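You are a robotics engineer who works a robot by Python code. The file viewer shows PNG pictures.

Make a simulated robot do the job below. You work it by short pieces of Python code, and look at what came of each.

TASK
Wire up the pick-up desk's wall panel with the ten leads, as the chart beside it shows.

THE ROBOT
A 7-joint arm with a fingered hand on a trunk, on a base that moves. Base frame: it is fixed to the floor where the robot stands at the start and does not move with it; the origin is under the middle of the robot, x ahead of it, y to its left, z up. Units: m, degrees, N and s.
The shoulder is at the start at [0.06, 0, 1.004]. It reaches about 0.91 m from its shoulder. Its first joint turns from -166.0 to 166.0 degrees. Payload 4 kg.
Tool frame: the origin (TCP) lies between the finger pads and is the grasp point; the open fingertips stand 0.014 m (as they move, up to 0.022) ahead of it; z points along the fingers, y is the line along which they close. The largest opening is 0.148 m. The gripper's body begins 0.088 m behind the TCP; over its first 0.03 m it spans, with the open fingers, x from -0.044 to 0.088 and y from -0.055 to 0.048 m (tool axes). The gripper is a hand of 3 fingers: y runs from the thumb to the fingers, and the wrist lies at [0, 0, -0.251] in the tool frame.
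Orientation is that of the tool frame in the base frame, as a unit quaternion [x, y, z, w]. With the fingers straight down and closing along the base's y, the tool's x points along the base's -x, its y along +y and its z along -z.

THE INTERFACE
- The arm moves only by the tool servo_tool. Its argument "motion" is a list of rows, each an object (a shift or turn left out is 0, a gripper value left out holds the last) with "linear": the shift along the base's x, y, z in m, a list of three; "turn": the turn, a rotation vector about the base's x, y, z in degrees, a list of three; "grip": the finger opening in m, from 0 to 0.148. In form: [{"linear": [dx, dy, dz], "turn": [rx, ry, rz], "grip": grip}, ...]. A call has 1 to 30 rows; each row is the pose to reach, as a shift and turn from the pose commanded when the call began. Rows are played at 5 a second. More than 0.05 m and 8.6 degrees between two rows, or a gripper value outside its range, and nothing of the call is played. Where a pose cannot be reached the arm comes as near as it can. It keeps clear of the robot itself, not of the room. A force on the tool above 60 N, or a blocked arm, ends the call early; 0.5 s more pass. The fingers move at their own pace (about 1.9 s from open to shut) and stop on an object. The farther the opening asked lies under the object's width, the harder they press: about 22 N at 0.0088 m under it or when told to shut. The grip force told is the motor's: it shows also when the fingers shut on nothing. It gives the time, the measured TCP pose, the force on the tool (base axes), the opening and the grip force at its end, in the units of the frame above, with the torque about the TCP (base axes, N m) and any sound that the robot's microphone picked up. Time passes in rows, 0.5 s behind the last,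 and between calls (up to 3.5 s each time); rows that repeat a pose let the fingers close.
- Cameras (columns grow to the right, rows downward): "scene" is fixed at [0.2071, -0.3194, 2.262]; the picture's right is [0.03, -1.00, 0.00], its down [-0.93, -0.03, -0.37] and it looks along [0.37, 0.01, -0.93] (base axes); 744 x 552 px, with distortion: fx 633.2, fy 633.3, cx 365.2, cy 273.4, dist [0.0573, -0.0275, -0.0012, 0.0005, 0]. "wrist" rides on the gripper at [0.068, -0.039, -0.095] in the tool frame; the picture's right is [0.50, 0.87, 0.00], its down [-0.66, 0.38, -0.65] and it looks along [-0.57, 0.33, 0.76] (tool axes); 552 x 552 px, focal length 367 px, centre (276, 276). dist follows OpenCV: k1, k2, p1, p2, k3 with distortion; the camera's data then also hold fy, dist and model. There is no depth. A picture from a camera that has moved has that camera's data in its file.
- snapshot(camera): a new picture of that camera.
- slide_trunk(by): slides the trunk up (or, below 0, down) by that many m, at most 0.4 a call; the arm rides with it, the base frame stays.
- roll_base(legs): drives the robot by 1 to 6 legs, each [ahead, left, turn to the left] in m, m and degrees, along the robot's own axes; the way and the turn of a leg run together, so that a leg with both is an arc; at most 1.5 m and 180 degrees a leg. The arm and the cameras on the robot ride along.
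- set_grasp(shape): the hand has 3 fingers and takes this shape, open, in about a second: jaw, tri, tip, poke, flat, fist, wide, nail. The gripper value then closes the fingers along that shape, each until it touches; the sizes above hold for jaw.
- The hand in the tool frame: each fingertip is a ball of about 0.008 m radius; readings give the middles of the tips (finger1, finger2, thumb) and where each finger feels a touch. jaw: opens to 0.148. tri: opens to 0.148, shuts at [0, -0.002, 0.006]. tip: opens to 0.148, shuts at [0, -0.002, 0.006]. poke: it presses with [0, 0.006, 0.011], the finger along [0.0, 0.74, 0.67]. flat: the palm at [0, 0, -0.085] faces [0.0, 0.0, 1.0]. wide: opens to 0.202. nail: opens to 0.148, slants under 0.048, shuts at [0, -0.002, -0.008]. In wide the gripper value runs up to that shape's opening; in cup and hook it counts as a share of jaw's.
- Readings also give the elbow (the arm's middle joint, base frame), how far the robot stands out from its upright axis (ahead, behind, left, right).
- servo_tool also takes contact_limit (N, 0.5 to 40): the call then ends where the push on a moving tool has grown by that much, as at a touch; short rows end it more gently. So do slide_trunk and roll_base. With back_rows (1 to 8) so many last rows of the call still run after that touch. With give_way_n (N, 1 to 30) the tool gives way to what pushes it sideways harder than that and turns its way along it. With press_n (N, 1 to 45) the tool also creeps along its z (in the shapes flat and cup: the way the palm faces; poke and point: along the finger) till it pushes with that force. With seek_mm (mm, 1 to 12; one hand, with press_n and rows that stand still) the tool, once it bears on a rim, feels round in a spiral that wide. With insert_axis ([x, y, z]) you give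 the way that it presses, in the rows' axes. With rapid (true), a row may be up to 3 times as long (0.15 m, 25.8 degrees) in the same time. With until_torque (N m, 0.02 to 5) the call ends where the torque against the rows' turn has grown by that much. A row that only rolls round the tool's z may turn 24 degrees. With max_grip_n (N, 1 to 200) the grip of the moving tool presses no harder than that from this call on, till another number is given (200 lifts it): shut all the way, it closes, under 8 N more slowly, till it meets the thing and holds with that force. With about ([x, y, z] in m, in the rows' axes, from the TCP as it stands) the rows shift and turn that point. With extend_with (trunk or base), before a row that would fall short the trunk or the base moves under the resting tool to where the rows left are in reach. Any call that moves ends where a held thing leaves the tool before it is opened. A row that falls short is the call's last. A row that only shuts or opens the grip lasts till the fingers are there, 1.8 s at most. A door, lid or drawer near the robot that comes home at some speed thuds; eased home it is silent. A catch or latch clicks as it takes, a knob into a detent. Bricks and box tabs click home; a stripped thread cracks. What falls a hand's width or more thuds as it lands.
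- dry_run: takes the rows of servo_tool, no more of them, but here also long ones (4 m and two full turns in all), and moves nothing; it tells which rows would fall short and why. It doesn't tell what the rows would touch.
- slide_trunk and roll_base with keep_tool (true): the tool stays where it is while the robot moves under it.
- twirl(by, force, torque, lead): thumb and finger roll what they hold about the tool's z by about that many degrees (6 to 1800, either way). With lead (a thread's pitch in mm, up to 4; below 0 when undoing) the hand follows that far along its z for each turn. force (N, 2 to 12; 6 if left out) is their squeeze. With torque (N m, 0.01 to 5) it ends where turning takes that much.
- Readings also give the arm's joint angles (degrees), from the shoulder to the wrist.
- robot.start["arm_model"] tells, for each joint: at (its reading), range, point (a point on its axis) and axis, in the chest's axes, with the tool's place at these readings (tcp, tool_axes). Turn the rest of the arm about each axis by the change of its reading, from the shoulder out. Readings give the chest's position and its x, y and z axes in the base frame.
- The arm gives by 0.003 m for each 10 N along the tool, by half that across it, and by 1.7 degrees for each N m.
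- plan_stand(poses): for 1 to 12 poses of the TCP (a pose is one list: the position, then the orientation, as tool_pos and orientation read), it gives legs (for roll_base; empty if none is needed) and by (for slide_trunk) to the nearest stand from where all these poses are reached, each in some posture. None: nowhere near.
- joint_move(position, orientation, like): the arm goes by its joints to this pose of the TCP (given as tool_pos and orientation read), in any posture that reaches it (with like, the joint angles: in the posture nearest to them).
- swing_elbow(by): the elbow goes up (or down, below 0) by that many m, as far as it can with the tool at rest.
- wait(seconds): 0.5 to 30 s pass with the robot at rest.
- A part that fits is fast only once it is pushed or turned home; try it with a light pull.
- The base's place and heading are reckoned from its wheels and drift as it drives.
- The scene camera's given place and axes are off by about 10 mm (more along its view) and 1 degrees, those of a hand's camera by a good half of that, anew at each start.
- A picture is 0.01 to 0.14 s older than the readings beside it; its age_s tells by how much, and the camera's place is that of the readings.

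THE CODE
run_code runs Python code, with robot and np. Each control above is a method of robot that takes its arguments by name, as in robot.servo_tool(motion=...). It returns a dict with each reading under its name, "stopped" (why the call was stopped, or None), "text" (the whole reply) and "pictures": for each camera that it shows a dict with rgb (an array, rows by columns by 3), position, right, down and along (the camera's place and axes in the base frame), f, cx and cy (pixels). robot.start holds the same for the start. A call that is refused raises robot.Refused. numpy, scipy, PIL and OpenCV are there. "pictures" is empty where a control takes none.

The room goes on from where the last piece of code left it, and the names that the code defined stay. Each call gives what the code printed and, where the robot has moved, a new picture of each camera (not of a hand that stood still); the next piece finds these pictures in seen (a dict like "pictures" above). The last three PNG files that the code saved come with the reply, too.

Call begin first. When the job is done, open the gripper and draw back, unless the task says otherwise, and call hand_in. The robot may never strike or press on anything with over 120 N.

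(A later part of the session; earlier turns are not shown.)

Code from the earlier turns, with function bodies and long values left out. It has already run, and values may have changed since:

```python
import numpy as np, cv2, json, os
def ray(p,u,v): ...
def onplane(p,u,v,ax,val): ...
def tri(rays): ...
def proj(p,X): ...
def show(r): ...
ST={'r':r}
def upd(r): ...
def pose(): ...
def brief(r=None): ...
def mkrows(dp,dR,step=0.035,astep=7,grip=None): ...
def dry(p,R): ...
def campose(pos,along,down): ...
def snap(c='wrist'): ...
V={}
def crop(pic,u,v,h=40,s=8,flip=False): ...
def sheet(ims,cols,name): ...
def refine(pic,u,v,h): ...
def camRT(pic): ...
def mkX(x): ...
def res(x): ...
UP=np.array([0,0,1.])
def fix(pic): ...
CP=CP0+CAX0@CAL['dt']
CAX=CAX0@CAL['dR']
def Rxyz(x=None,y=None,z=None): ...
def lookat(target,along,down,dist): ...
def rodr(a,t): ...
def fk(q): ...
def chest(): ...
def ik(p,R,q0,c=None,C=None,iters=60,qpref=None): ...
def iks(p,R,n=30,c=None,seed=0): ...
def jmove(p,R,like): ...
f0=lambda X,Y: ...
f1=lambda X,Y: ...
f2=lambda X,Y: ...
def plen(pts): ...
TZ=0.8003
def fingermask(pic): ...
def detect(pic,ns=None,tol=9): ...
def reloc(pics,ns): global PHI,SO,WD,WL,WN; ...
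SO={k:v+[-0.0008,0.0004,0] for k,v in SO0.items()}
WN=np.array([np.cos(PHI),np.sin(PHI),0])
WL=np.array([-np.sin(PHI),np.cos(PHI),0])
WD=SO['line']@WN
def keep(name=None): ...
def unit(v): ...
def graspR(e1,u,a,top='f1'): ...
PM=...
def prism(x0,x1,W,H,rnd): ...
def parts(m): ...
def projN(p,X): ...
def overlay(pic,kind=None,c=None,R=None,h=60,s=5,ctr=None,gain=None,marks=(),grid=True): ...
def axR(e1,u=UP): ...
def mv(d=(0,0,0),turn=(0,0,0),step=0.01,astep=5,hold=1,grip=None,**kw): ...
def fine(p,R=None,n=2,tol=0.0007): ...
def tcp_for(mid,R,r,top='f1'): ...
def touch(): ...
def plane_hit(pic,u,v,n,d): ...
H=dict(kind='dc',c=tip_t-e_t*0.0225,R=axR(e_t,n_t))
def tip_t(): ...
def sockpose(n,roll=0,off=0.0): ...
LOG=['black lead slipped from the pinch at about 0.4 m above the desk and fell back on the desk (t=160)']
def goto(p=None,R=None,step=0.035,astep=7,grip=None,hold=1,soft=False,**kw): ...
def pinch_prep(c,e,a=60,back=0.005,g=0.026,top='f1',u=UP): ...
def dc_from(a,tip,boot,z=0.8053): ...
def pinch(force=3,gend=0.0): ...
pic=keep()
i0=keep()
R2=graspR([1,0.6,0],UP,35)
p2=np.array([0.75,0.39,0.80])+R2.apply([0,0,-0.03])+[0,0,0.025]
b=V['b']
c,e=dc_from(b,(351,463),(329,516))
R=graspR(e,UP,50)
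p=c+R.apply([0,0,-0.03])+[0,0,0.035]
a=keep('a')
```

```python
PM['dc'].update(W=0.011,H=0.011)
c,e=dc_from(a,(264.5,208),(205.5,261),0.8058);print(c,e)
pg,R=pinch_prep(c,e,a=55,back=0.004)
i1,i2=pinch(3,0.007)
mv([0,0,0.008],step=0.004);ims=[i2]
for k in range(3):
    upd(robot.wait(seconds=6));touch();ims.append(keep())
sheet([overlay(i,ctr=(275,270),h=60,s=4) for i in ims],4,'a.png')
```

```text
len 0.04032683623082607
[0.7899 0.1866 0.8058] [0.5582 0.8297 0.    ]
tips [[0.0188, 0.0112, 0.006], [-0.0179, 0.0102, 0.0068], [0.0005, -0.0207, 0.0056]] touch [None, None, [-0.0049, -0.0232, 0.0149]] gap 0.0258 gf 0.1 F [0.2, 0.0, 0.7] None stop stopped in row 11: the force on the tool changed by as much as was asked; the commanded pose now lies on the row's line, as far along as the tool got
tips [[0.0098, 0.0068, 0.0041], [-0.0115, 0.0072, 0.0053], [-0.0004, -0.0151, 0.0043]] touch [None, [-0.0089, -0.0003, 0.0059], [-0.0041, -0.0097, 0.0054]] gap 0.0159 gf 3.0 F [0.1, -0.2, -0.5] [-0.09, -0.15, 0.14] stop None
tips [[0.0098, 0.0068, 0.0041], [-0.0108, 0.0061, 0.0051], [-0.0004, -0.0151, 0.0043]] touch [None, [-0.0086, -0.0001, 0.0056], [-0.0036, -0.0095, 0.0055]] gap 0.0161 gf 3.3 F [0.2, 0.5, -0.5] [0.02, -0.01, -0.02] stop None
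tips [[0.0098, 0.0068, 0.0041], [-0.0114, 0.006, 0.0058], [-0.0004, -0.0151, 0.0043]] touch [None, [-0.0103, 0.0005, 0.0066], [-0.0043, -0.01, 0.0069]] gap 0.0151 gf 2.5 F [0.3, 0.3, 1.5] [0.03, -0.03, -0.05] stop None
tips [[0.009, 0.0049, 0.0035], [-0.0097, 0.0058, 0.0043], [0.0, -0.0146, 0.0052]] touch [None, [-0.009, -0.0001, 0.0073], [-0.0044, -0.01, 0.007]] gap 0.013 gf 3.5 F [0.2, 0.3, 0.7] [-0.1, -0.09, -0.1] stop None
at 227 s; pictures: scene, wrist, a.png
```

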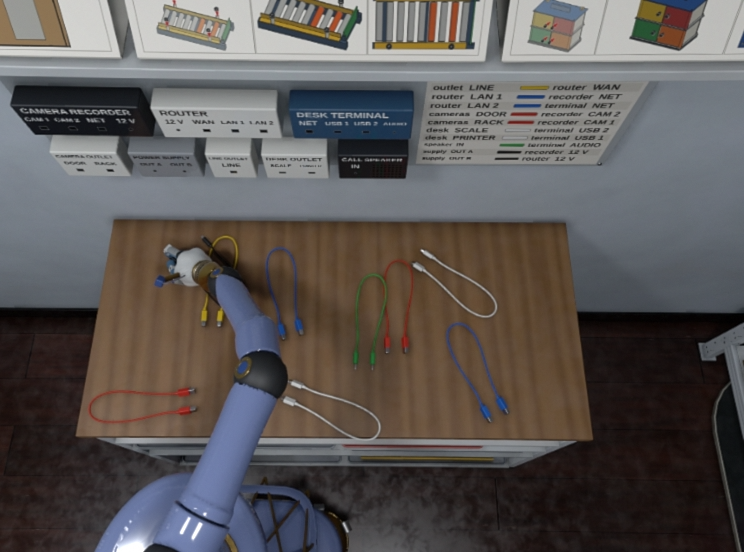

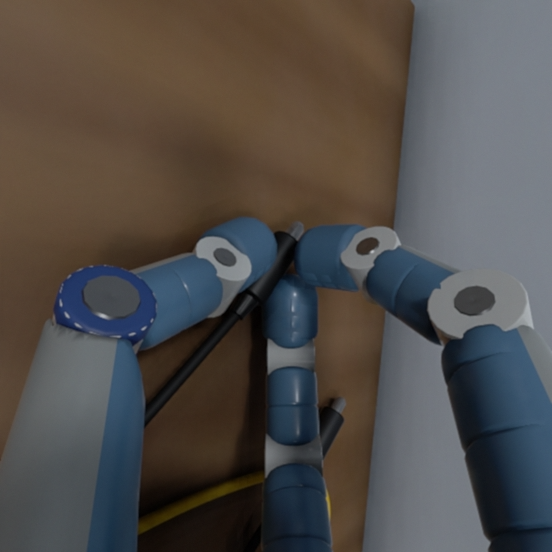

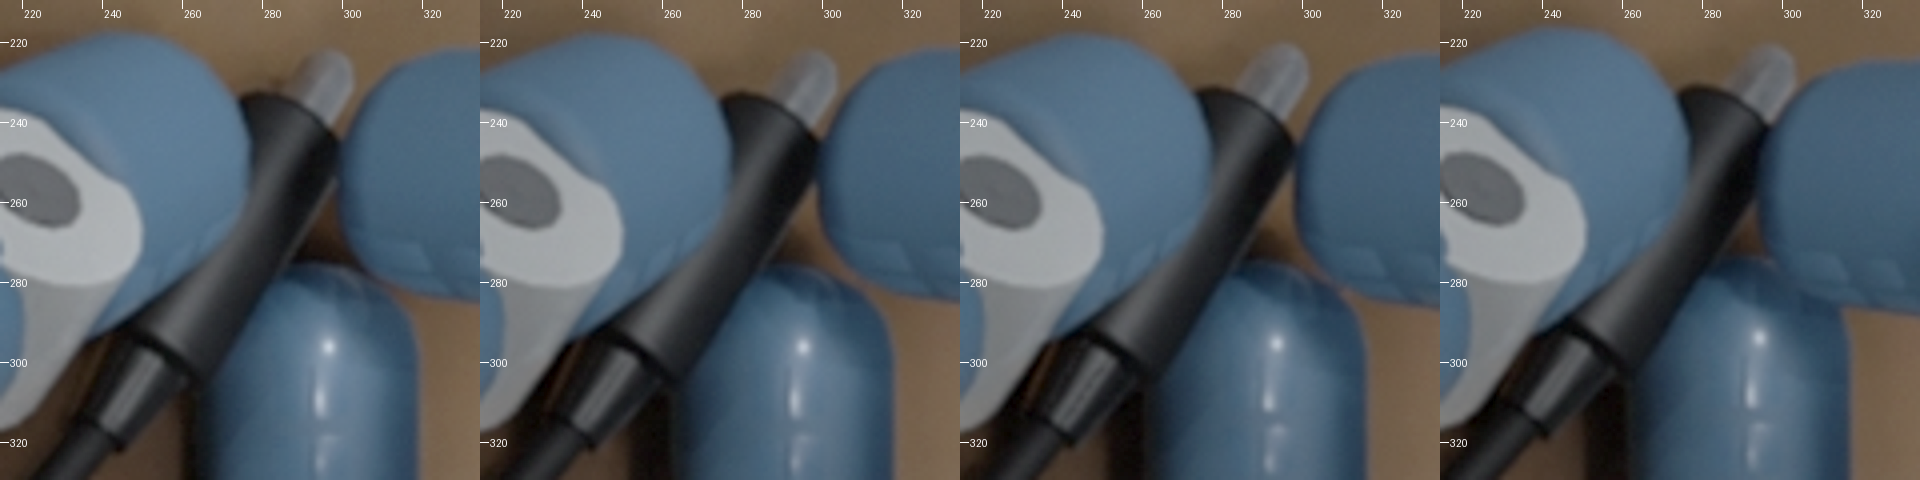

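```python
mv([0,0,-0.007],step=0.004);mv([0,0,0.003],grip=0.026,hold=1);mv([0,0,0.008])
i1,i2=pinch(2.5,0.008)
overlay(i2,ctr=(275,270),h=60,s=7).save('a.png')
```

```text
tips [[0.0185, 0.0101, 0.0055], [-0.0177, 0.0107, 0.0063], [0.0, -0.02, 0.0053]] touch [None, None, [-0.0056, -0.0226, 0.0151]] gap 0.0267 gf 0.0 F [-0.3, 0.6, 1.4] None stop stopped in row 10: the force on the tool changed by as much as was asked; the commanded pose now lies on the row's line, as far along as the tool got
tips [[0.0104, 0.0059, 0.0051], [-0.0131, 0.0077, 0.0048], [0.0004, -0.014, 0.0057]] touch [None, [-0.0126, 0.0015, 0.0068], [-0.0051, -0.0135, 0.012]] gap 0.0172 gf 2.3 F [-0.2, -0.5, 2.3] [-0.54, 0.37, 2.71] stop None
at 233 s; pictures: scene, wrist, a.png
```

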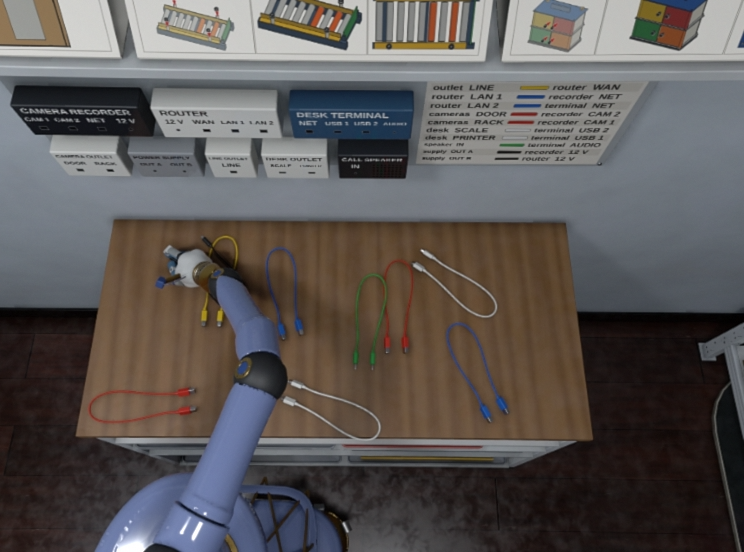

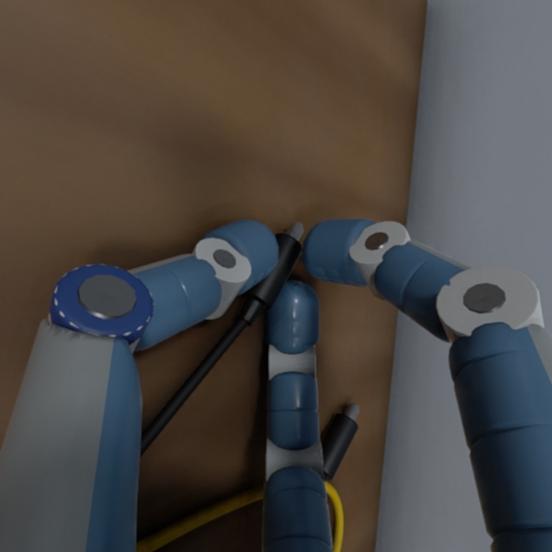

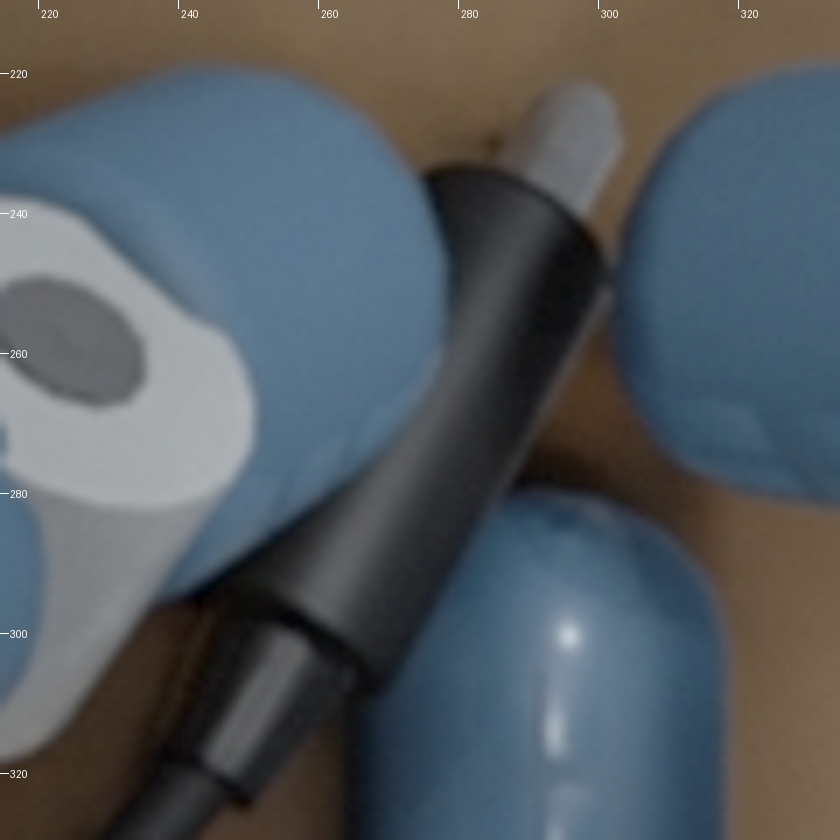

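```python
def setH(pic,kind,c,Rp):
    H.update(kind=kind,c=pic['tR'].inv().apply(c-pic['tp']),R=pic['tR'].inv()*Rp)
def Hov(pic,h=70,s=6,ctr=(285,250),marks=()):
    return overlay(pic,H['kind'],pic['tp']+pic['tR'].apply(H['c']),pic['tR']*H['R'],h=h,s=s,ctr=ctr,marks=marks)
c,e=dc_from(i2,(296,229),(244,319),0.8058);setH(i2,'dc',c,axR(e));print(H['c'],H['R'].apply([1,0,0]))
mv([0,0,0.03],step=0.01,hold=0)
p,R=sockpose('ro12',0,0.012)
goto([0.77,0.10,1.05],R,step=0.03,hold=0);goto(p-WN*0.025,R,step=0.03,hold=0);goto(p,R,step=0.013);touch();brief()
pic=keep();Hov(pic,marks=[SO['ro12']]).save('a.png')
```

```text
len 0.039680907682658084
[-0.0062 -0.0043  0.0091] [0.5272 0.2258 0.8192]
stop stopped in row 9: the held thing left the tool; the commanded pose is now the measured one pos [0.7855, 0.0673, 1.2311] q [0.857, 0.22, 0.448, 0.127] F [0.6, 0.7, -0.2] gap 0.0086 gf 2.5 J [32.9, 35.1, 64.9, 87.0, 98.8, -40.1, -56.4]
Traceback (most recent call last):
  File "code39", line 9, in <module>
    goto([0.77,0.10,1.05],R,step=0.03,hold=0);goto(p-WN*0.025,R,step=0.03,hold=0);goto(p,R,step=0.013);touch();brief()
                                              ~~~~^^^^^^^^^^^^^^^^^^^^^^^^^^^^^^^
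  File "code29", line 13, in goto
    brief();raise RuntimeError('STOPPED '+r['stopped'])
            ^^^^^^^^^^^^^^^^^^^^^^^^^^^^^^^^^^^^^^^^^^^
RuntimeError: STOPPED stopped in row 9: the held thing left the tool; the commanded pose is now the measured one
at 239 s; pictures: scene, wrist
```

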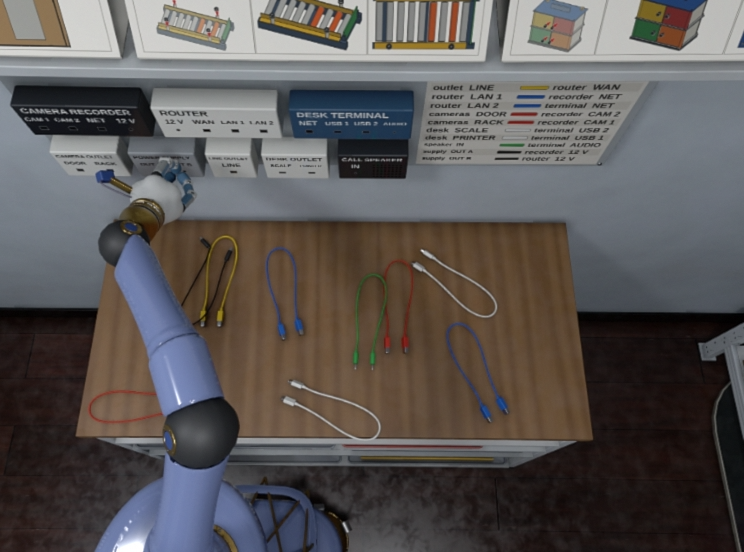

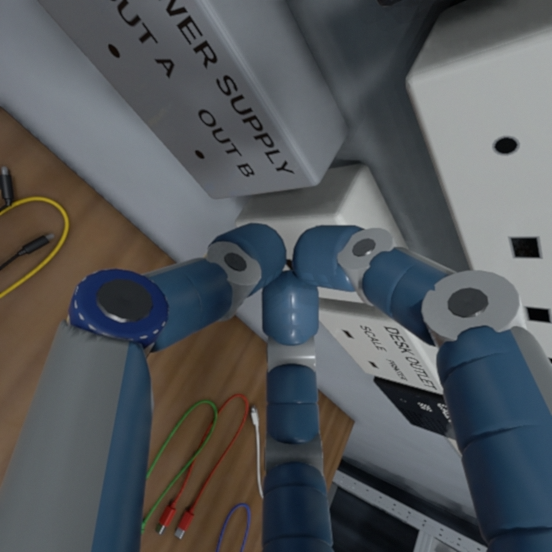

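```python
LOG.append('black lead slipped again at z=1.2 and fell on the desk (t=238)')
pic=keep();c1=onplane(pic,6,187,2,0.806);c2=onplane(pic,35,245,2,0.806);print(c1,c2)
goto([0.72,0.08,1.1],None,grip=0.08)
R=graspR([1,0,0],UP,50);p=c1+R.apply([0,0,-0.03])+[0,-0.01,0.04]
goto(p+[-0.02,0,0.05],R);goto(p,R);a=keep('a');brief()
```

```text
[0.8389 0.1196 0.806 ] [0.8082 0.0578 0.806 ]
stop None pos [0.8166, 0.1086, 0.8649] q [0.875, 0.234, 0.409, 0.112] F [0.1, 0.0, 0.3] gap 0.0792 gf 0.1 J [14.8, 72.2, 44.2, 83.8, 46.2, -38.4, -12.9]
at 246 s; pictures: scene, wrist
```

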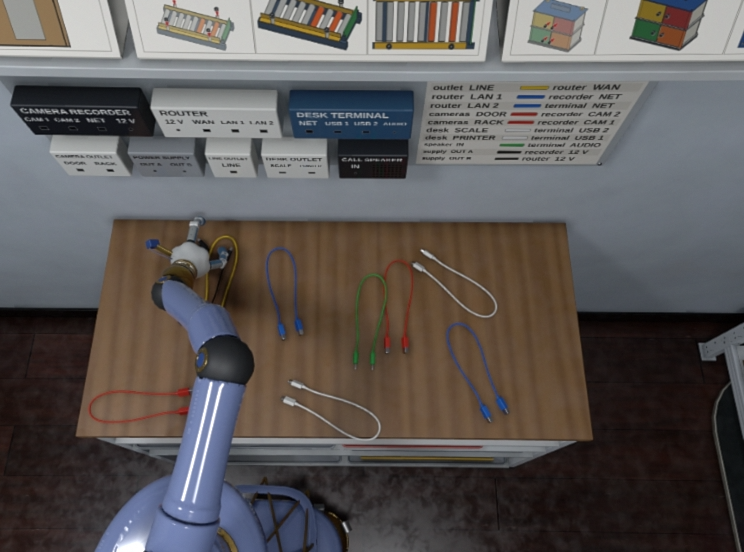

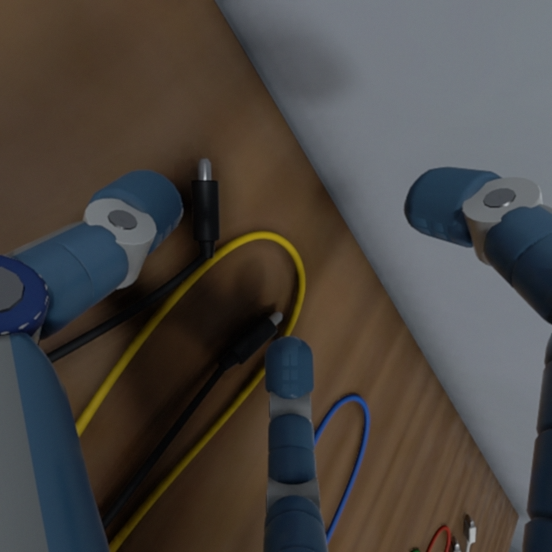

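```python
c,e=dc_from(a,(205,164.5),(207,255),0.8058);print(c,e);sd=np.cross(UP,e)
for uv in [(215,258),(230,246),(250,237),(270,236)]:
    X=onplane(a,*uv,2,0.802)-c;print(X@e,X@sd)
R=graspR(e,UP,55);mid=c-e*0.003;mid[2]=TZ+0.0085;pg=tcp_for(mid,R,0.021);print(dry(pg,R))
overlay(a,'dc',c,axR(e),h=70,s=5,marks=[mid+sd*0.018,mid-sd*0.018]).save('a.png')
```

```text
len 0.03945218574764008
[0.835  0.1223 0.8058] [0.6845 0.729  0.    ]
-0.021829271997236367 -0.006615870681657305
-0.01661024392531909 -0.015257874949956915
-0.012700863652918594 -0.027544973820126193
-0.012658695741070545 -0.04094003725386733
every row is in reach
fingertips at the last pose, as now bent (base frame): [[0.856, 0.145, 0.855], [0.858, 0.087, 0.797], [0.797, 0.144, 0.796]]
at 246 s; pictures: scene, wrist, a.png
```

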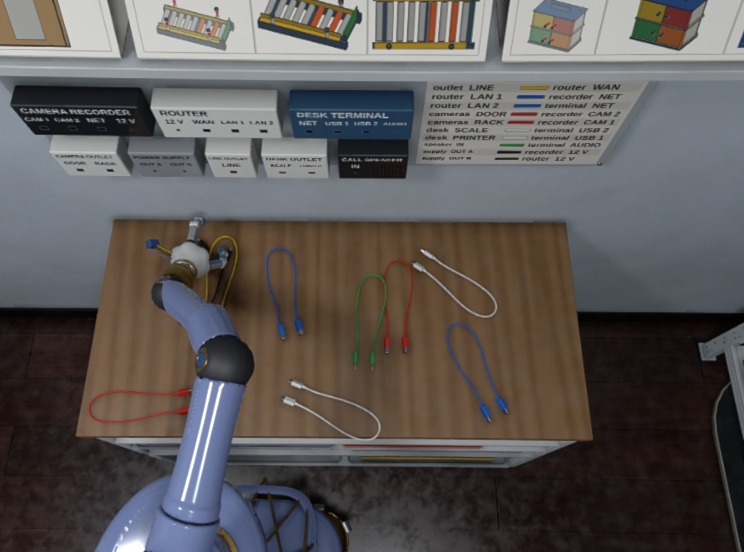

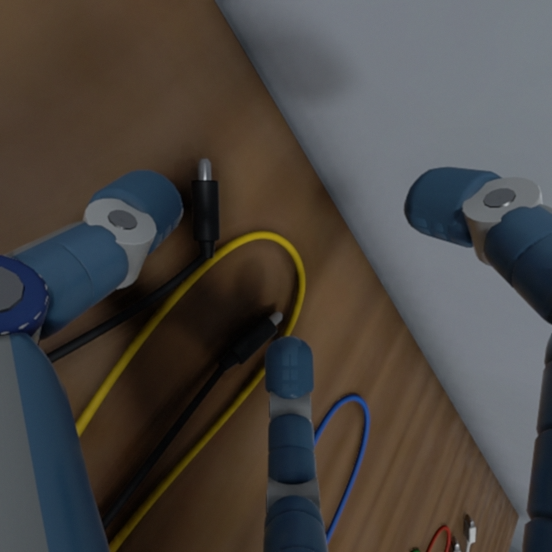

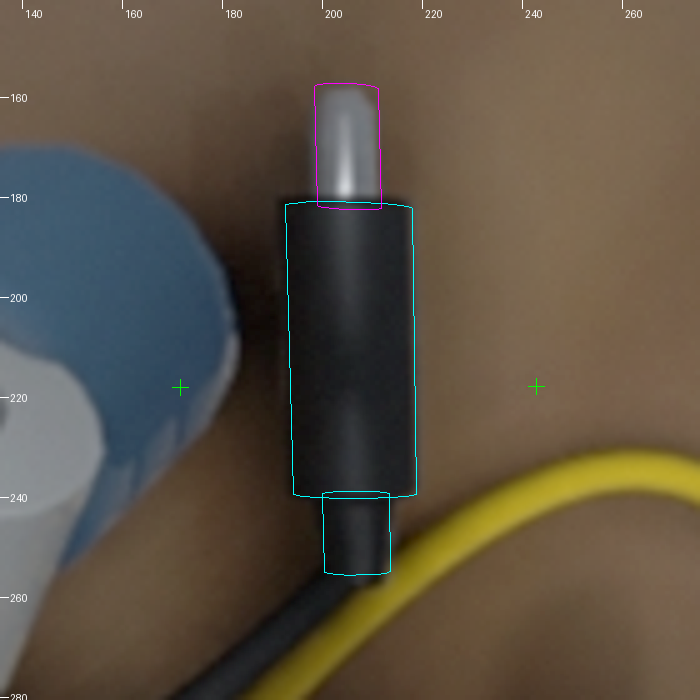

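```python
def pinch(force=3,gend=0.0,dz=0.0025):
    r=mv([0,0,-0.019],step=0.0015,contact_limit=1.5);touch();i1=keep()
    rows=[{'linear':[0,0,-dz*i/3],'grip':g} for i,g in enumerate([0.022,0.018,0.014],1)]+[{'linear':[0,0,-dz],'grip':gend}]*3
    r=upd(robot.servo_tool(motion=rows,max_grip_n=force));touch();return i1,keep()
mv([0,0,0.01],grip=0.026)
pg,R=pinch_prep(c,e,a=55,back=0.003)
i1,i2=pinch(3.5,0.007)
mv([0,0,0.008],step=0.004);touch();i3=keep()
sheet([overlay(i,ctr=(275,270),h=60,s=5) for i in (i1,i2,i3)],3,'a.png')
```

```text
tips [[0.0183, 0.0099, 0.0061], [-0.0166, 0.0111, 0.0047], [-0.0001, -0.0204, 0.0065]] touch [None, None, [-0.0051, -0.0217, 0.0153]] gap 0.0258 gf 0.1 F [0.2, 0.2, 2.8] None stop stopped in row 10: the force on the tool changed by as much as was asked; the commanded pose now lies on the row's line, as far along as the tool got
tips [[0.0112, 0.0053, 0.0042], [-0.0127, 0.008, 0.0055], [0.0, -0.013, 0.0054]] touch [None, [-0.0097, 0.002, 0.0069], [-0.0052, -0.0087, 0.006]] gap 0.0159 gf 3.0 F [0.1, 0.4, 0.3] [-0.3, -0.68, 0.45] stop None
tips [[0.0112, 0.0053, 0.0042], [-0.0127, 0.008, 0.0055], [0.0, -0.013, 0.0054]] touch [None, [-0.0108, 0.0014, 0.0066], [-0.0053, -0.0093, 0.0059]] gap 0.016 gf 3.1 F [1.1, -0.1, 0.2] None stop None
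at 256 s; pictures: scene, wrist, a.png
```

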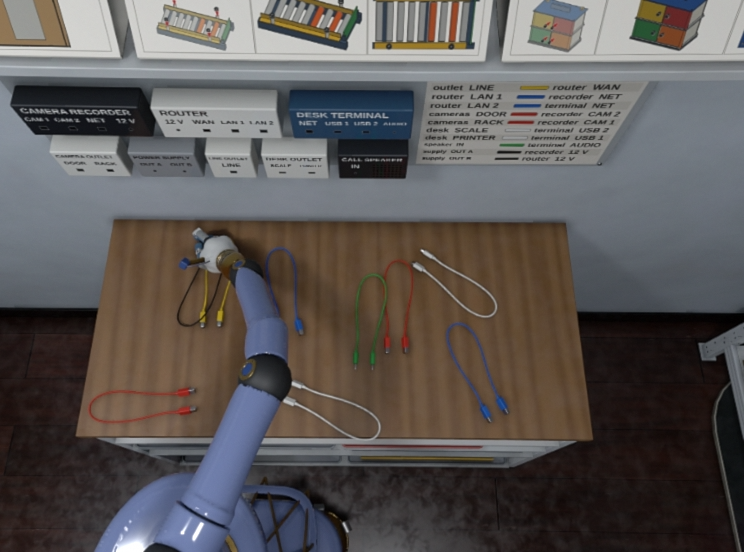

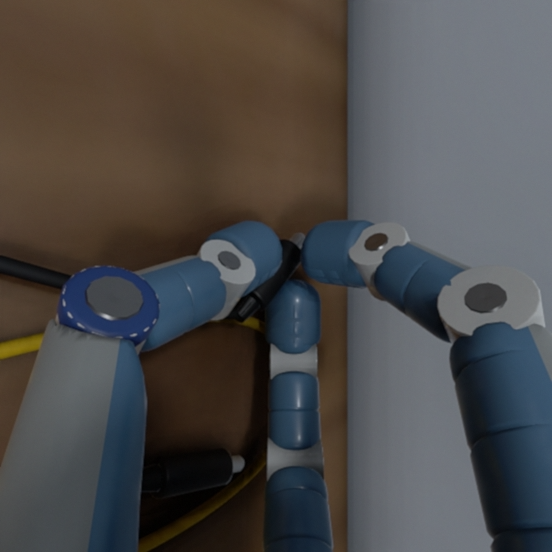

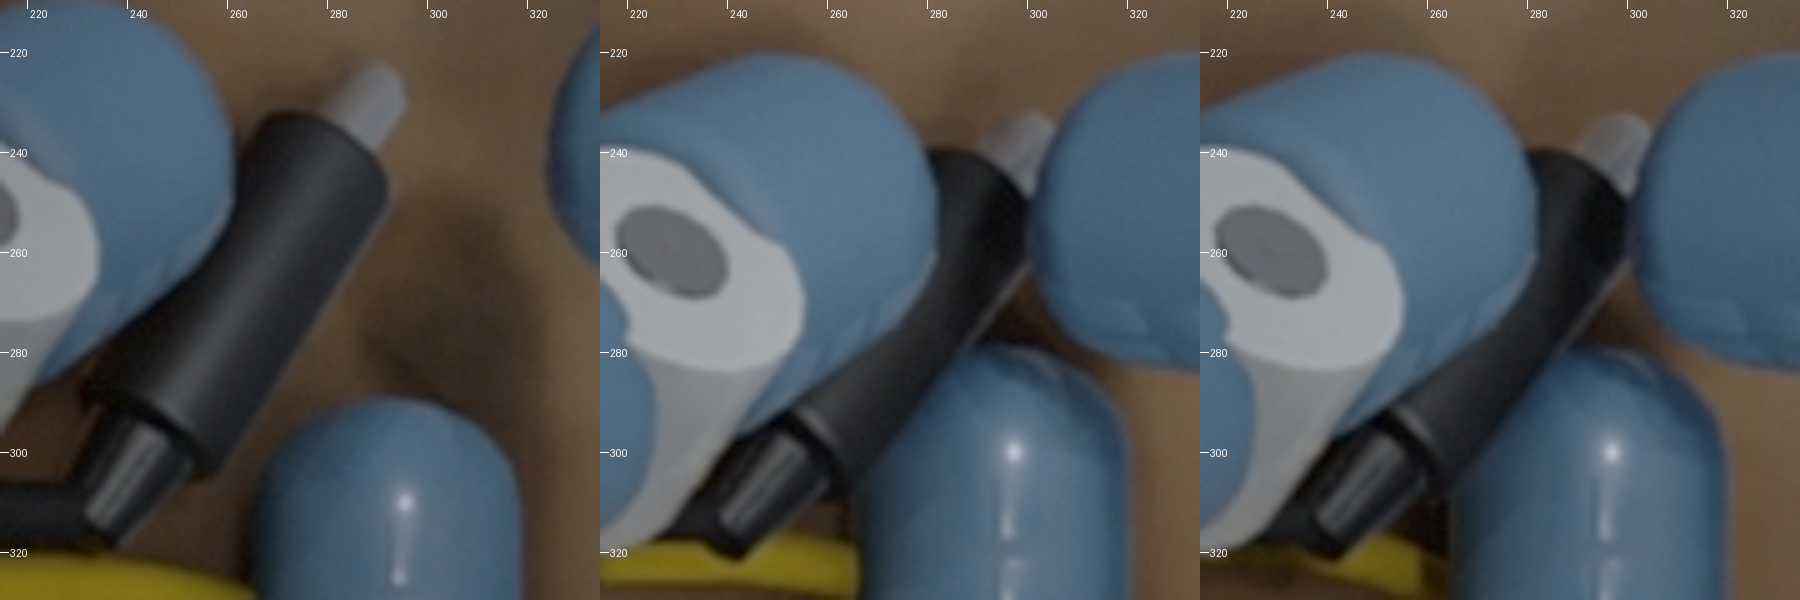

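```python
c,e=dc_from(i2,(300,239.5),(240,316),0.8058);setH(i2,'dc',c,axR(e));print(H['c'],H['R'].apply([1,0,0]),e)
p,R=sockpose('outb',0,0.012)
mv([-0.02,0,0.04],step=0.015,hold=0)
goto([0.78,0.10,0.98],R,step=0.02,hold=0);j1=keep();touch()
goto(p-WN*0.015,R,step=0.02,hold=0);goto(p,R,step=0.013);touch();brief()
pic=keep();sheet([Hov(j1),Hov(pic,marks=[SO['outb']])],2,'a.png')
```

```text
len 0.03963152091170979
[-0.0085 -0.0028  0.0103] [0.4428 0.3678 0.8177] [0.7512 0.6601 0.    ]
tips [[0.0101, 0.0054, 0.0041], [-0.0112, 0.0083, 0.0041], [0.0, -0.013, 0.0054]] touch [None, [-0.0103, 0.0015, 0.0071], [-0.0043, -0.0091, 0.0061]] gap 0.0154 gf 3.5 F [-0.9, -0.6, 0.0] None stop None
tips [[0.0089, 0.0048, 0.004], [-0.011, 0.0067, 0.004], [0.0, -0.013, 0.0054]] touch [None, [-0.0095, 0.0013, 0.0061], [-0.004, -0.0093, 0.0062]] gap 0.015 gf 3.3 F [0.1, -0.1, -0.6] None stop None
stop None pos [0.8133, 0.0854, 1.1484] q [0.838, 0.287, 0.455, 0.087] F [0.1, -0.1, -0.6] gap 0.015 gf 3.3 J [27.0, 40.6, 52.6, 88.7, 92.2, -24.4, -54.2]
at 262 s; pictures: scene, wrist, a.png
```

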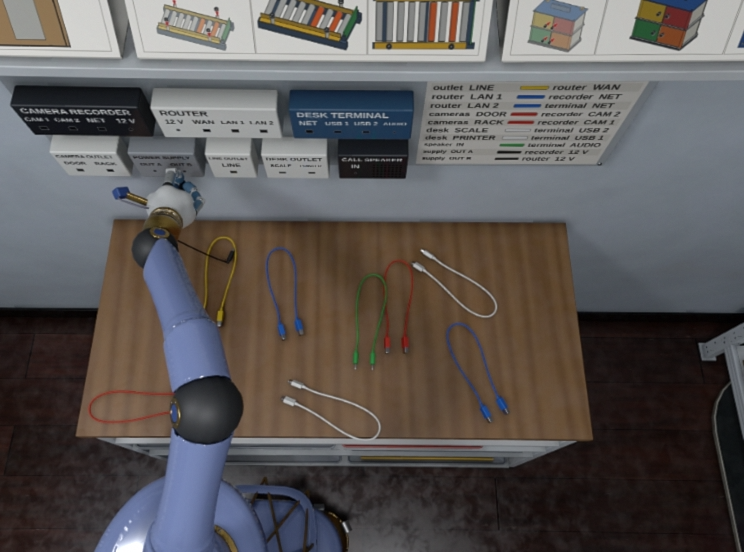

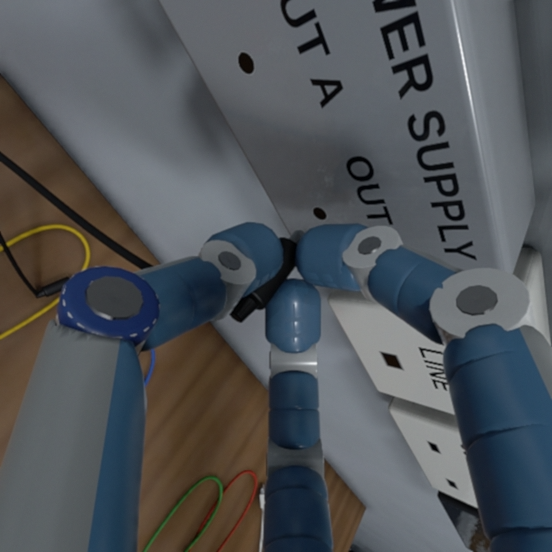

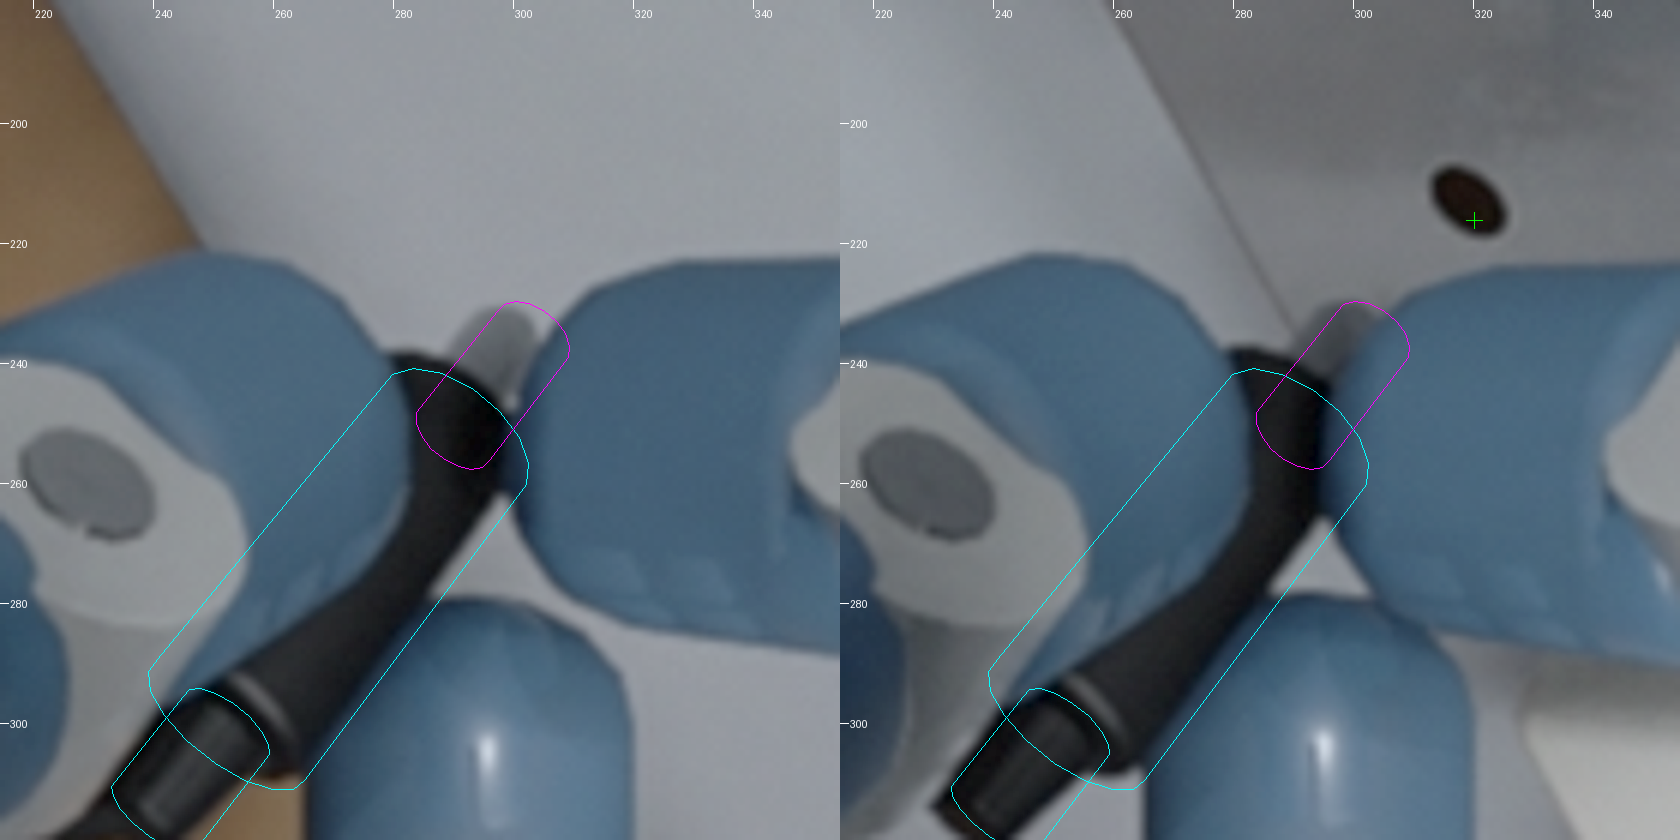

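```python
def shiftH(du,dv):
    t=tip_t();z=(t-CP)@CAX[:,2];H['c']=H['c']+(CAX[:,0]*du+CAX[:,1]*dv)*z/367
def align(pic,n,uv=None):
    S=SO[n] if uv is None else plane_hit(pic,*uv,WN,WD)
    T=pic['tp']+pic['tR'].apply(tip_t());d=S-T;gap=d@WN;lat=d-WN*gap
    print('lat t,z',round(lat@WL*1000,1),round(lat[2]*1000,1),'gap',round(gap*1000,1));return lat,gap
def depth():
    pic=keep();T=pic['tp']+pic['tR'].apply(tip_t());print('tip depth mm',round((T@WN-WD)*1000,1));return pic
shiftH(-2.5,-1)
lat,gap=align(pic,'outb',(319,213))
mv(lat+WN*(gap-0.003),hold=0)
r=mv(WN*0.013,step=0.001,contact_limit=2.5);touch();pic=depth()
Hov(pic,marks=[SO['outb']]).save('a.png')
```

```text
lat t,z 0.4 1.2 gap 13.0
tips [[0.0095, 0.004, 0.0039], [-0.0095, 0.0048, 0.004], [0.0004, -0.0081, 0.0047]] touch None gap 0.0091 gf 3.1 F [-0.3, 0.0, -0.3] None stop stopped in row 10: the held thing left the tool; the commanded pose is now the measured one
>> heard: thud, thud
tip depth mm 5.0
at 269 s; pictures: scene, wrist, a.png
```

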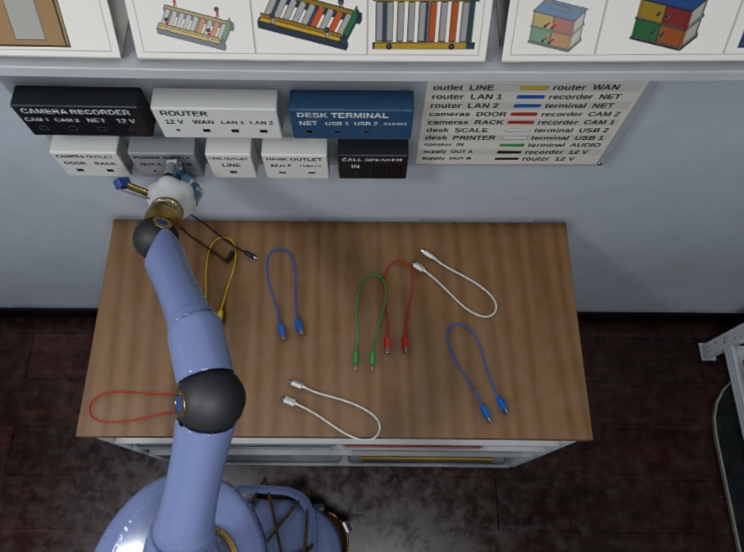

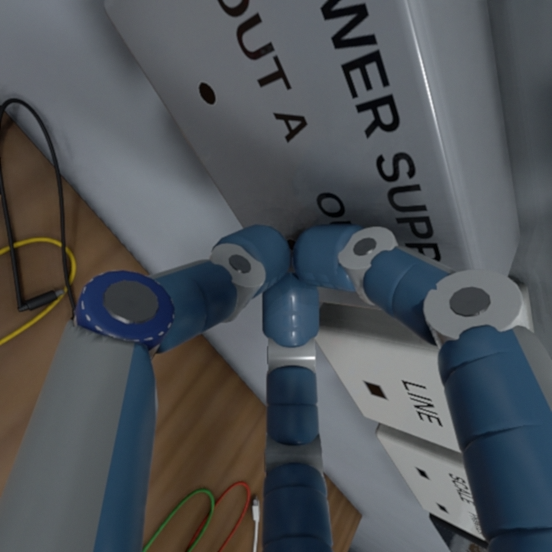

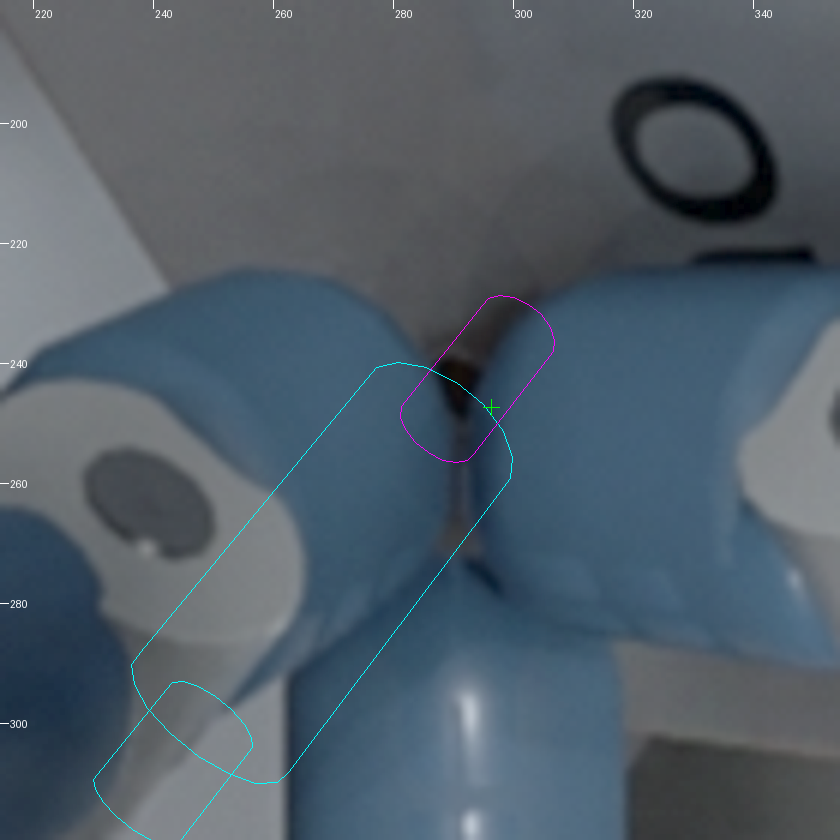

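```python
LOG.append('black lead slipped at OUT B and fell on the desk (t=268)')
mv(-WN*0.08,step=0.02)
goto([0.70,0.05,1.05],None,grip=0.12)
p,R=lookat([0.78,0.04,0.80],[0.55,0,-0.83],[1,0,0],0.27);print(p,dry(p,R))
goto(p,R);a=keep('a');brief()
```

```text
[0.699  0.0454 0.9261] every row is in reach
fingertips at the last pose, as now bent (base frame): [[0.667, 0.105, 0.925], [0.767, 0.047, 0.911], [0.668, -0.012, 0.925]]
stop None pos [0.7014, 0.0458, 0.9257] q [0.256, 0.964, -0.02, -0.065] F [-0.7, -0.2, 0.3] gap 0.1188 gf 0.1 J [-1.5, 62.7, 8.9, 50.7, -7.7, 74.9, -51.6]
at 276 s; pictures: scene, wrist
```

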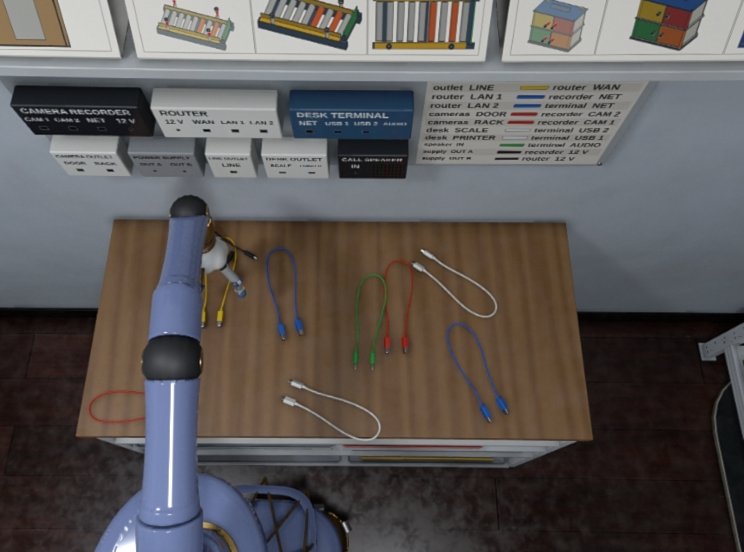

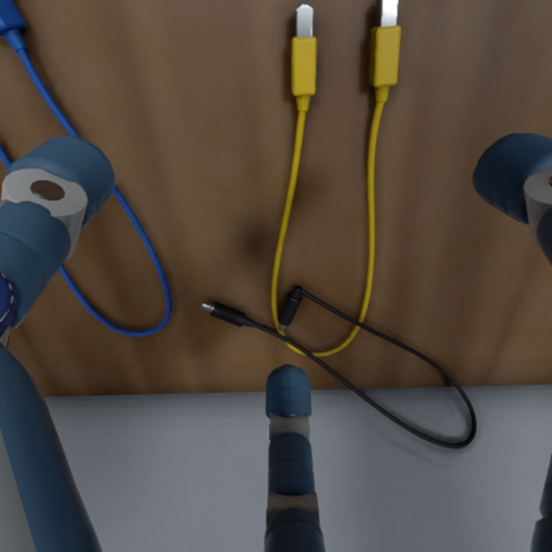

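```python
c,e=dc_from(a,(205,306),(252,323.5),0.8058);print(c,e)
goto([0.62,0.0,1.05],None,grip=0.08)
r=upd(robot.roll_base(legs=[[0.008,-0.12,0]]));print(r['robot x, y, heading'],r['stands out'])
r=upd(robot.slide_trunk(by=-0.08))
R=graspR(-e,UP,55,'th');p=c+R.apply([0,0,-0.03])+[0,0,0.04]
for m,q,P in iks(p,R,40)[:8]: print(round(m),q.round(),P[3])
brief()
```

```text
len 0.03897500125493408
[0.8137 0.005  0.8058] [-0.4414 -0.8973  0.    ]
[0.0571, -0.13, 0.4] [0.652, 0.329, 0.311, 0.312]
53 [ 8. 65.  2. 63. 68. 55. 66.] [ 0.4345 -0.1725  1.1745]
53 [ 6. 65. -2. 63. 71. 57. 65.] [ 0.4357 -0.1632  1.1743]
53 [   6.   65.   -2.   63. -109.  -57. -115.] [ 0.4358 -0.1625  1.1743]
53 [12. 65. 10. 63. 60. 51. 68.] [ 0.4323 -0.1906  1.1724]
53 [13. 65. 11. 63. 59. 51. 68.] [ 0.432  -0.1917  1.1725]
52 [15. 66. 16. 63. 55. 49. 70.] [ 0.4306 -0.2019  1.1701]
52 [15. 66. 16. 63. 54. 49. 70.] [ 0.4303 -0.2037  1.1698]
52 [17. 66. 20. 63. 50. 47. 71.] [ 0.4292 -0.2113  1.1674]
stop None pos [0.6283, -0.1178, 0.972] q [0.255, 0.964, -0.02, -0.064] F [0.5, 0.5, 0.1] gap 0.0796 gf 0.0 J [5.1, 36.9, 10.1, 76.1, -6.1, 75.2, -54.8]
at 281 s; pictures: scene, wrist
```

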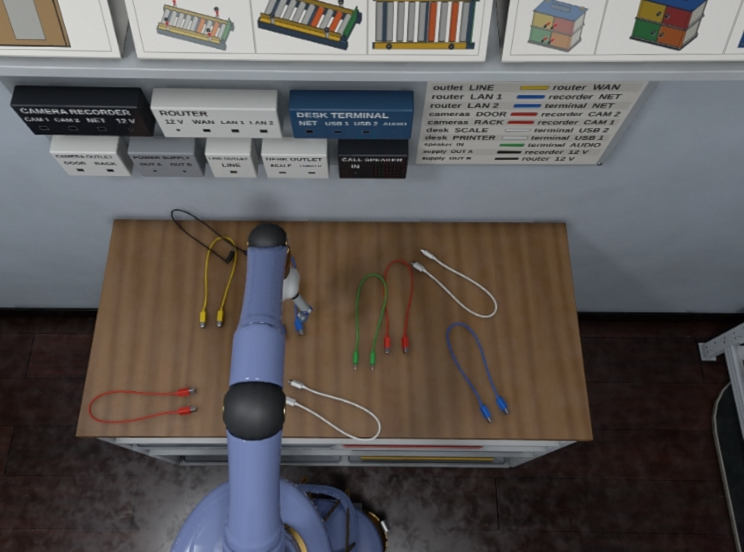

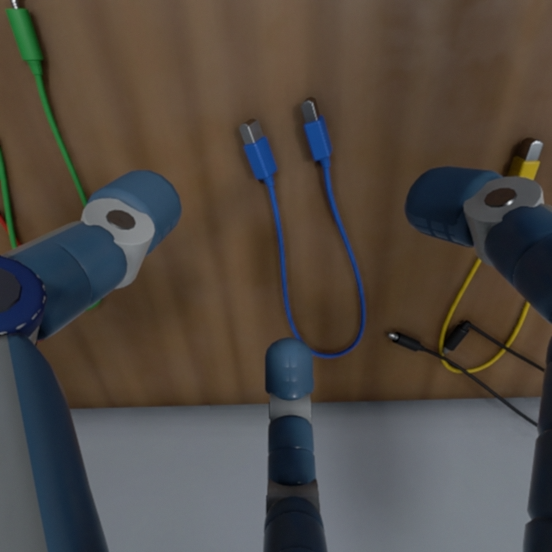

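```python
def best_q(p,R,n=30,pref=None):
    L=iks(p,R,n)
    if not L: return None
    qc=np.array(ST['r']['joint angles']) if pref is None else np.array(pref)
    L=[l for l in L if l[0]>L[0][0]-25 and abs(l[1][2])<60] or L
    return min(L,key=lambda l:np.abs(l[1]-qc).sum())[1]
def reorient(pt,R,q=None,safe=None):
    if q is None: q=best_q(pt,R)
    b=ST['r']['robot x, y, heading']
    ps=np.array([0.58,(b[1]+pt[1])/2,1.08]) if safe is None else np.array(safe)
    p0=pose()[0]
    if p0[2]<0.95: goto(p0+[0,0,0.1])
    goto([0.58,p0[1]*0.5+ps[1]*0.5,1.08],soft=True)
    qs,e,_=ik(ps,R,q)
    r=jmove(ps,R,qs);print('J',r['joint angles'],r['stopped'])
reorient(p,R,[8,65,2,63,68,55,66])
goto(p+[-0.03,0,0.08],R);goto(p,R);a=keep('a');brief()
overlay(a,'dc',c,axR(e),h=70,s=6).save('a.png')
```

```text
J [17.2, 12.6, -2.3, 113.5, 63.8, 65.5, 62.2] None
stop None pos [0.8028, -0.0159, 0.8599] q [0.862, -0.198, 0.106, -0.454] F [-0.2, -0.4, -0.2] gap 0.0798 gf 0.0 J [9.5, 65.0, 4.7, 63.3, 66.1, 53.6, 64.7]
at 287 s; pictures: scene, wrist, a.png
```

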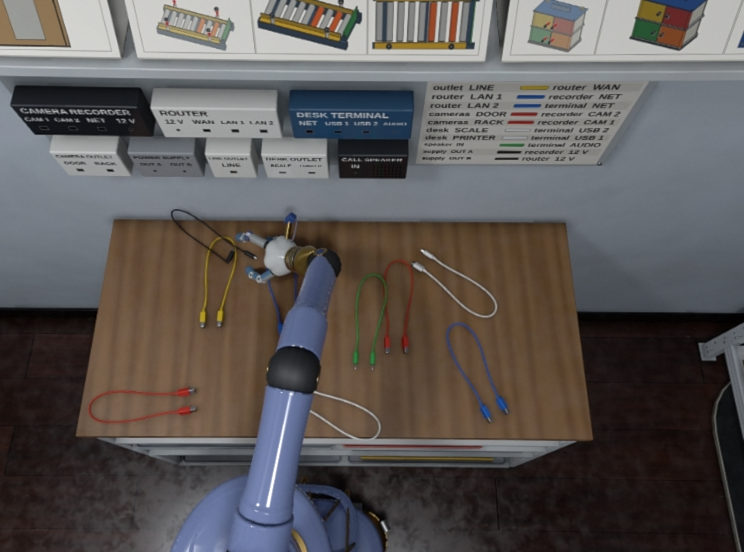

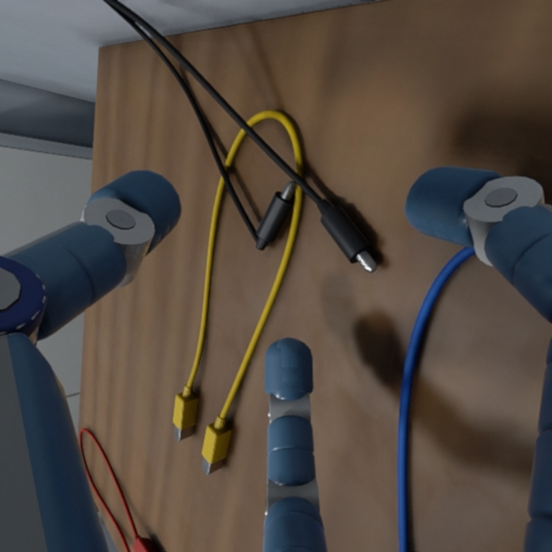

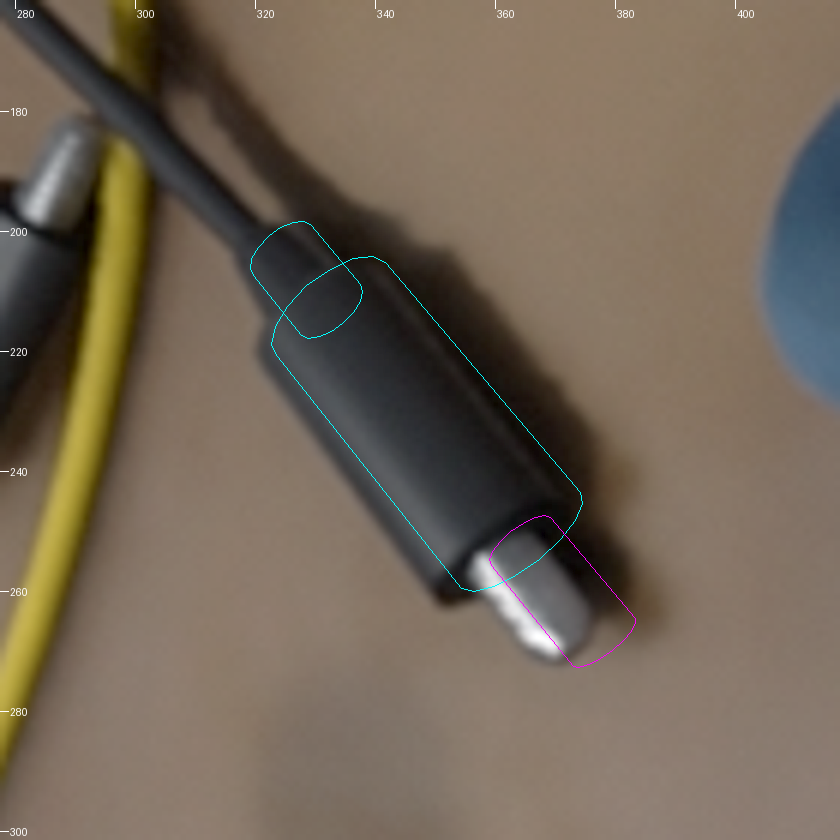

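```python
c,e=dc_from(a,(369,264.5),(322,203),0.8058);print(c,e)
mv([0,0,0.005],grip=0.026)
pg,R=pinch_prep(c,-e,a=62,back=0.0,top='th')
i1,i2=pinch(4,0.007)
def wtouch():
    p,R=ST['pic']['tp'],ST['pic']['tR']
    for t in ST['r'].get('touch') or []:
        if t: print(p+R.apply(t))
wtouch()
mv([0,0,0.008],step=0.004);touch();i3=keep()
sheet([overlay(i,ctr=(310,260),h=60,s=5) for i in (i1,i2,i3)],3,'a.png')
```

```text
len 0.03895614042348458
[0.813  0.0069 0.8058] [-0.4689 -0.8832  0.    ]
tips [[0.0177, 0.0103, 0.0062], [-0.0184, 0.0097, 0.0063], [0.0, -0.0208, 0.0062]] touch [[0.032, 0.0267, -0.0051], None, None] gap 0.0254 gf 0.1 F [0.4, -0.7, 1.1] None stop stopped in row 10: the force on the tool changed by as much as was asked; the commanded pose now lies on the row's line, as far along as the tool got
tips [[0.0125, 0.0058, 0.0045], [-0.0109, 0.0049, 0.0058], [-0.0001, -0.0135, 0.0033]] touch [[0.0057, 0.0077, 0.0061], [-0.0045, 0.0071, 0.0066], None] gap 0.0158 gf 4.1 F [0.1, -0.1, -0.3] [0.22, 0.22, 0.12] stop None
[0.8185 0.0048 0.8093]
[0.8098 0.0103 0.8096]
tips [[0.0125, 0.0058, 0.0045], [-0.0109, 0.0049, 0.0058], [-0.0001, -0.0135, 0.0033]] touch [[0.0059, 0.0076, 0.0063], [-0.0044, 0.0071, 0.0061], None] gap 0.0158 gf 3.4 F [0.3, 0.4, 0.9] None stop None
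at 301 s; pictures: scene, wrist, a.png
```

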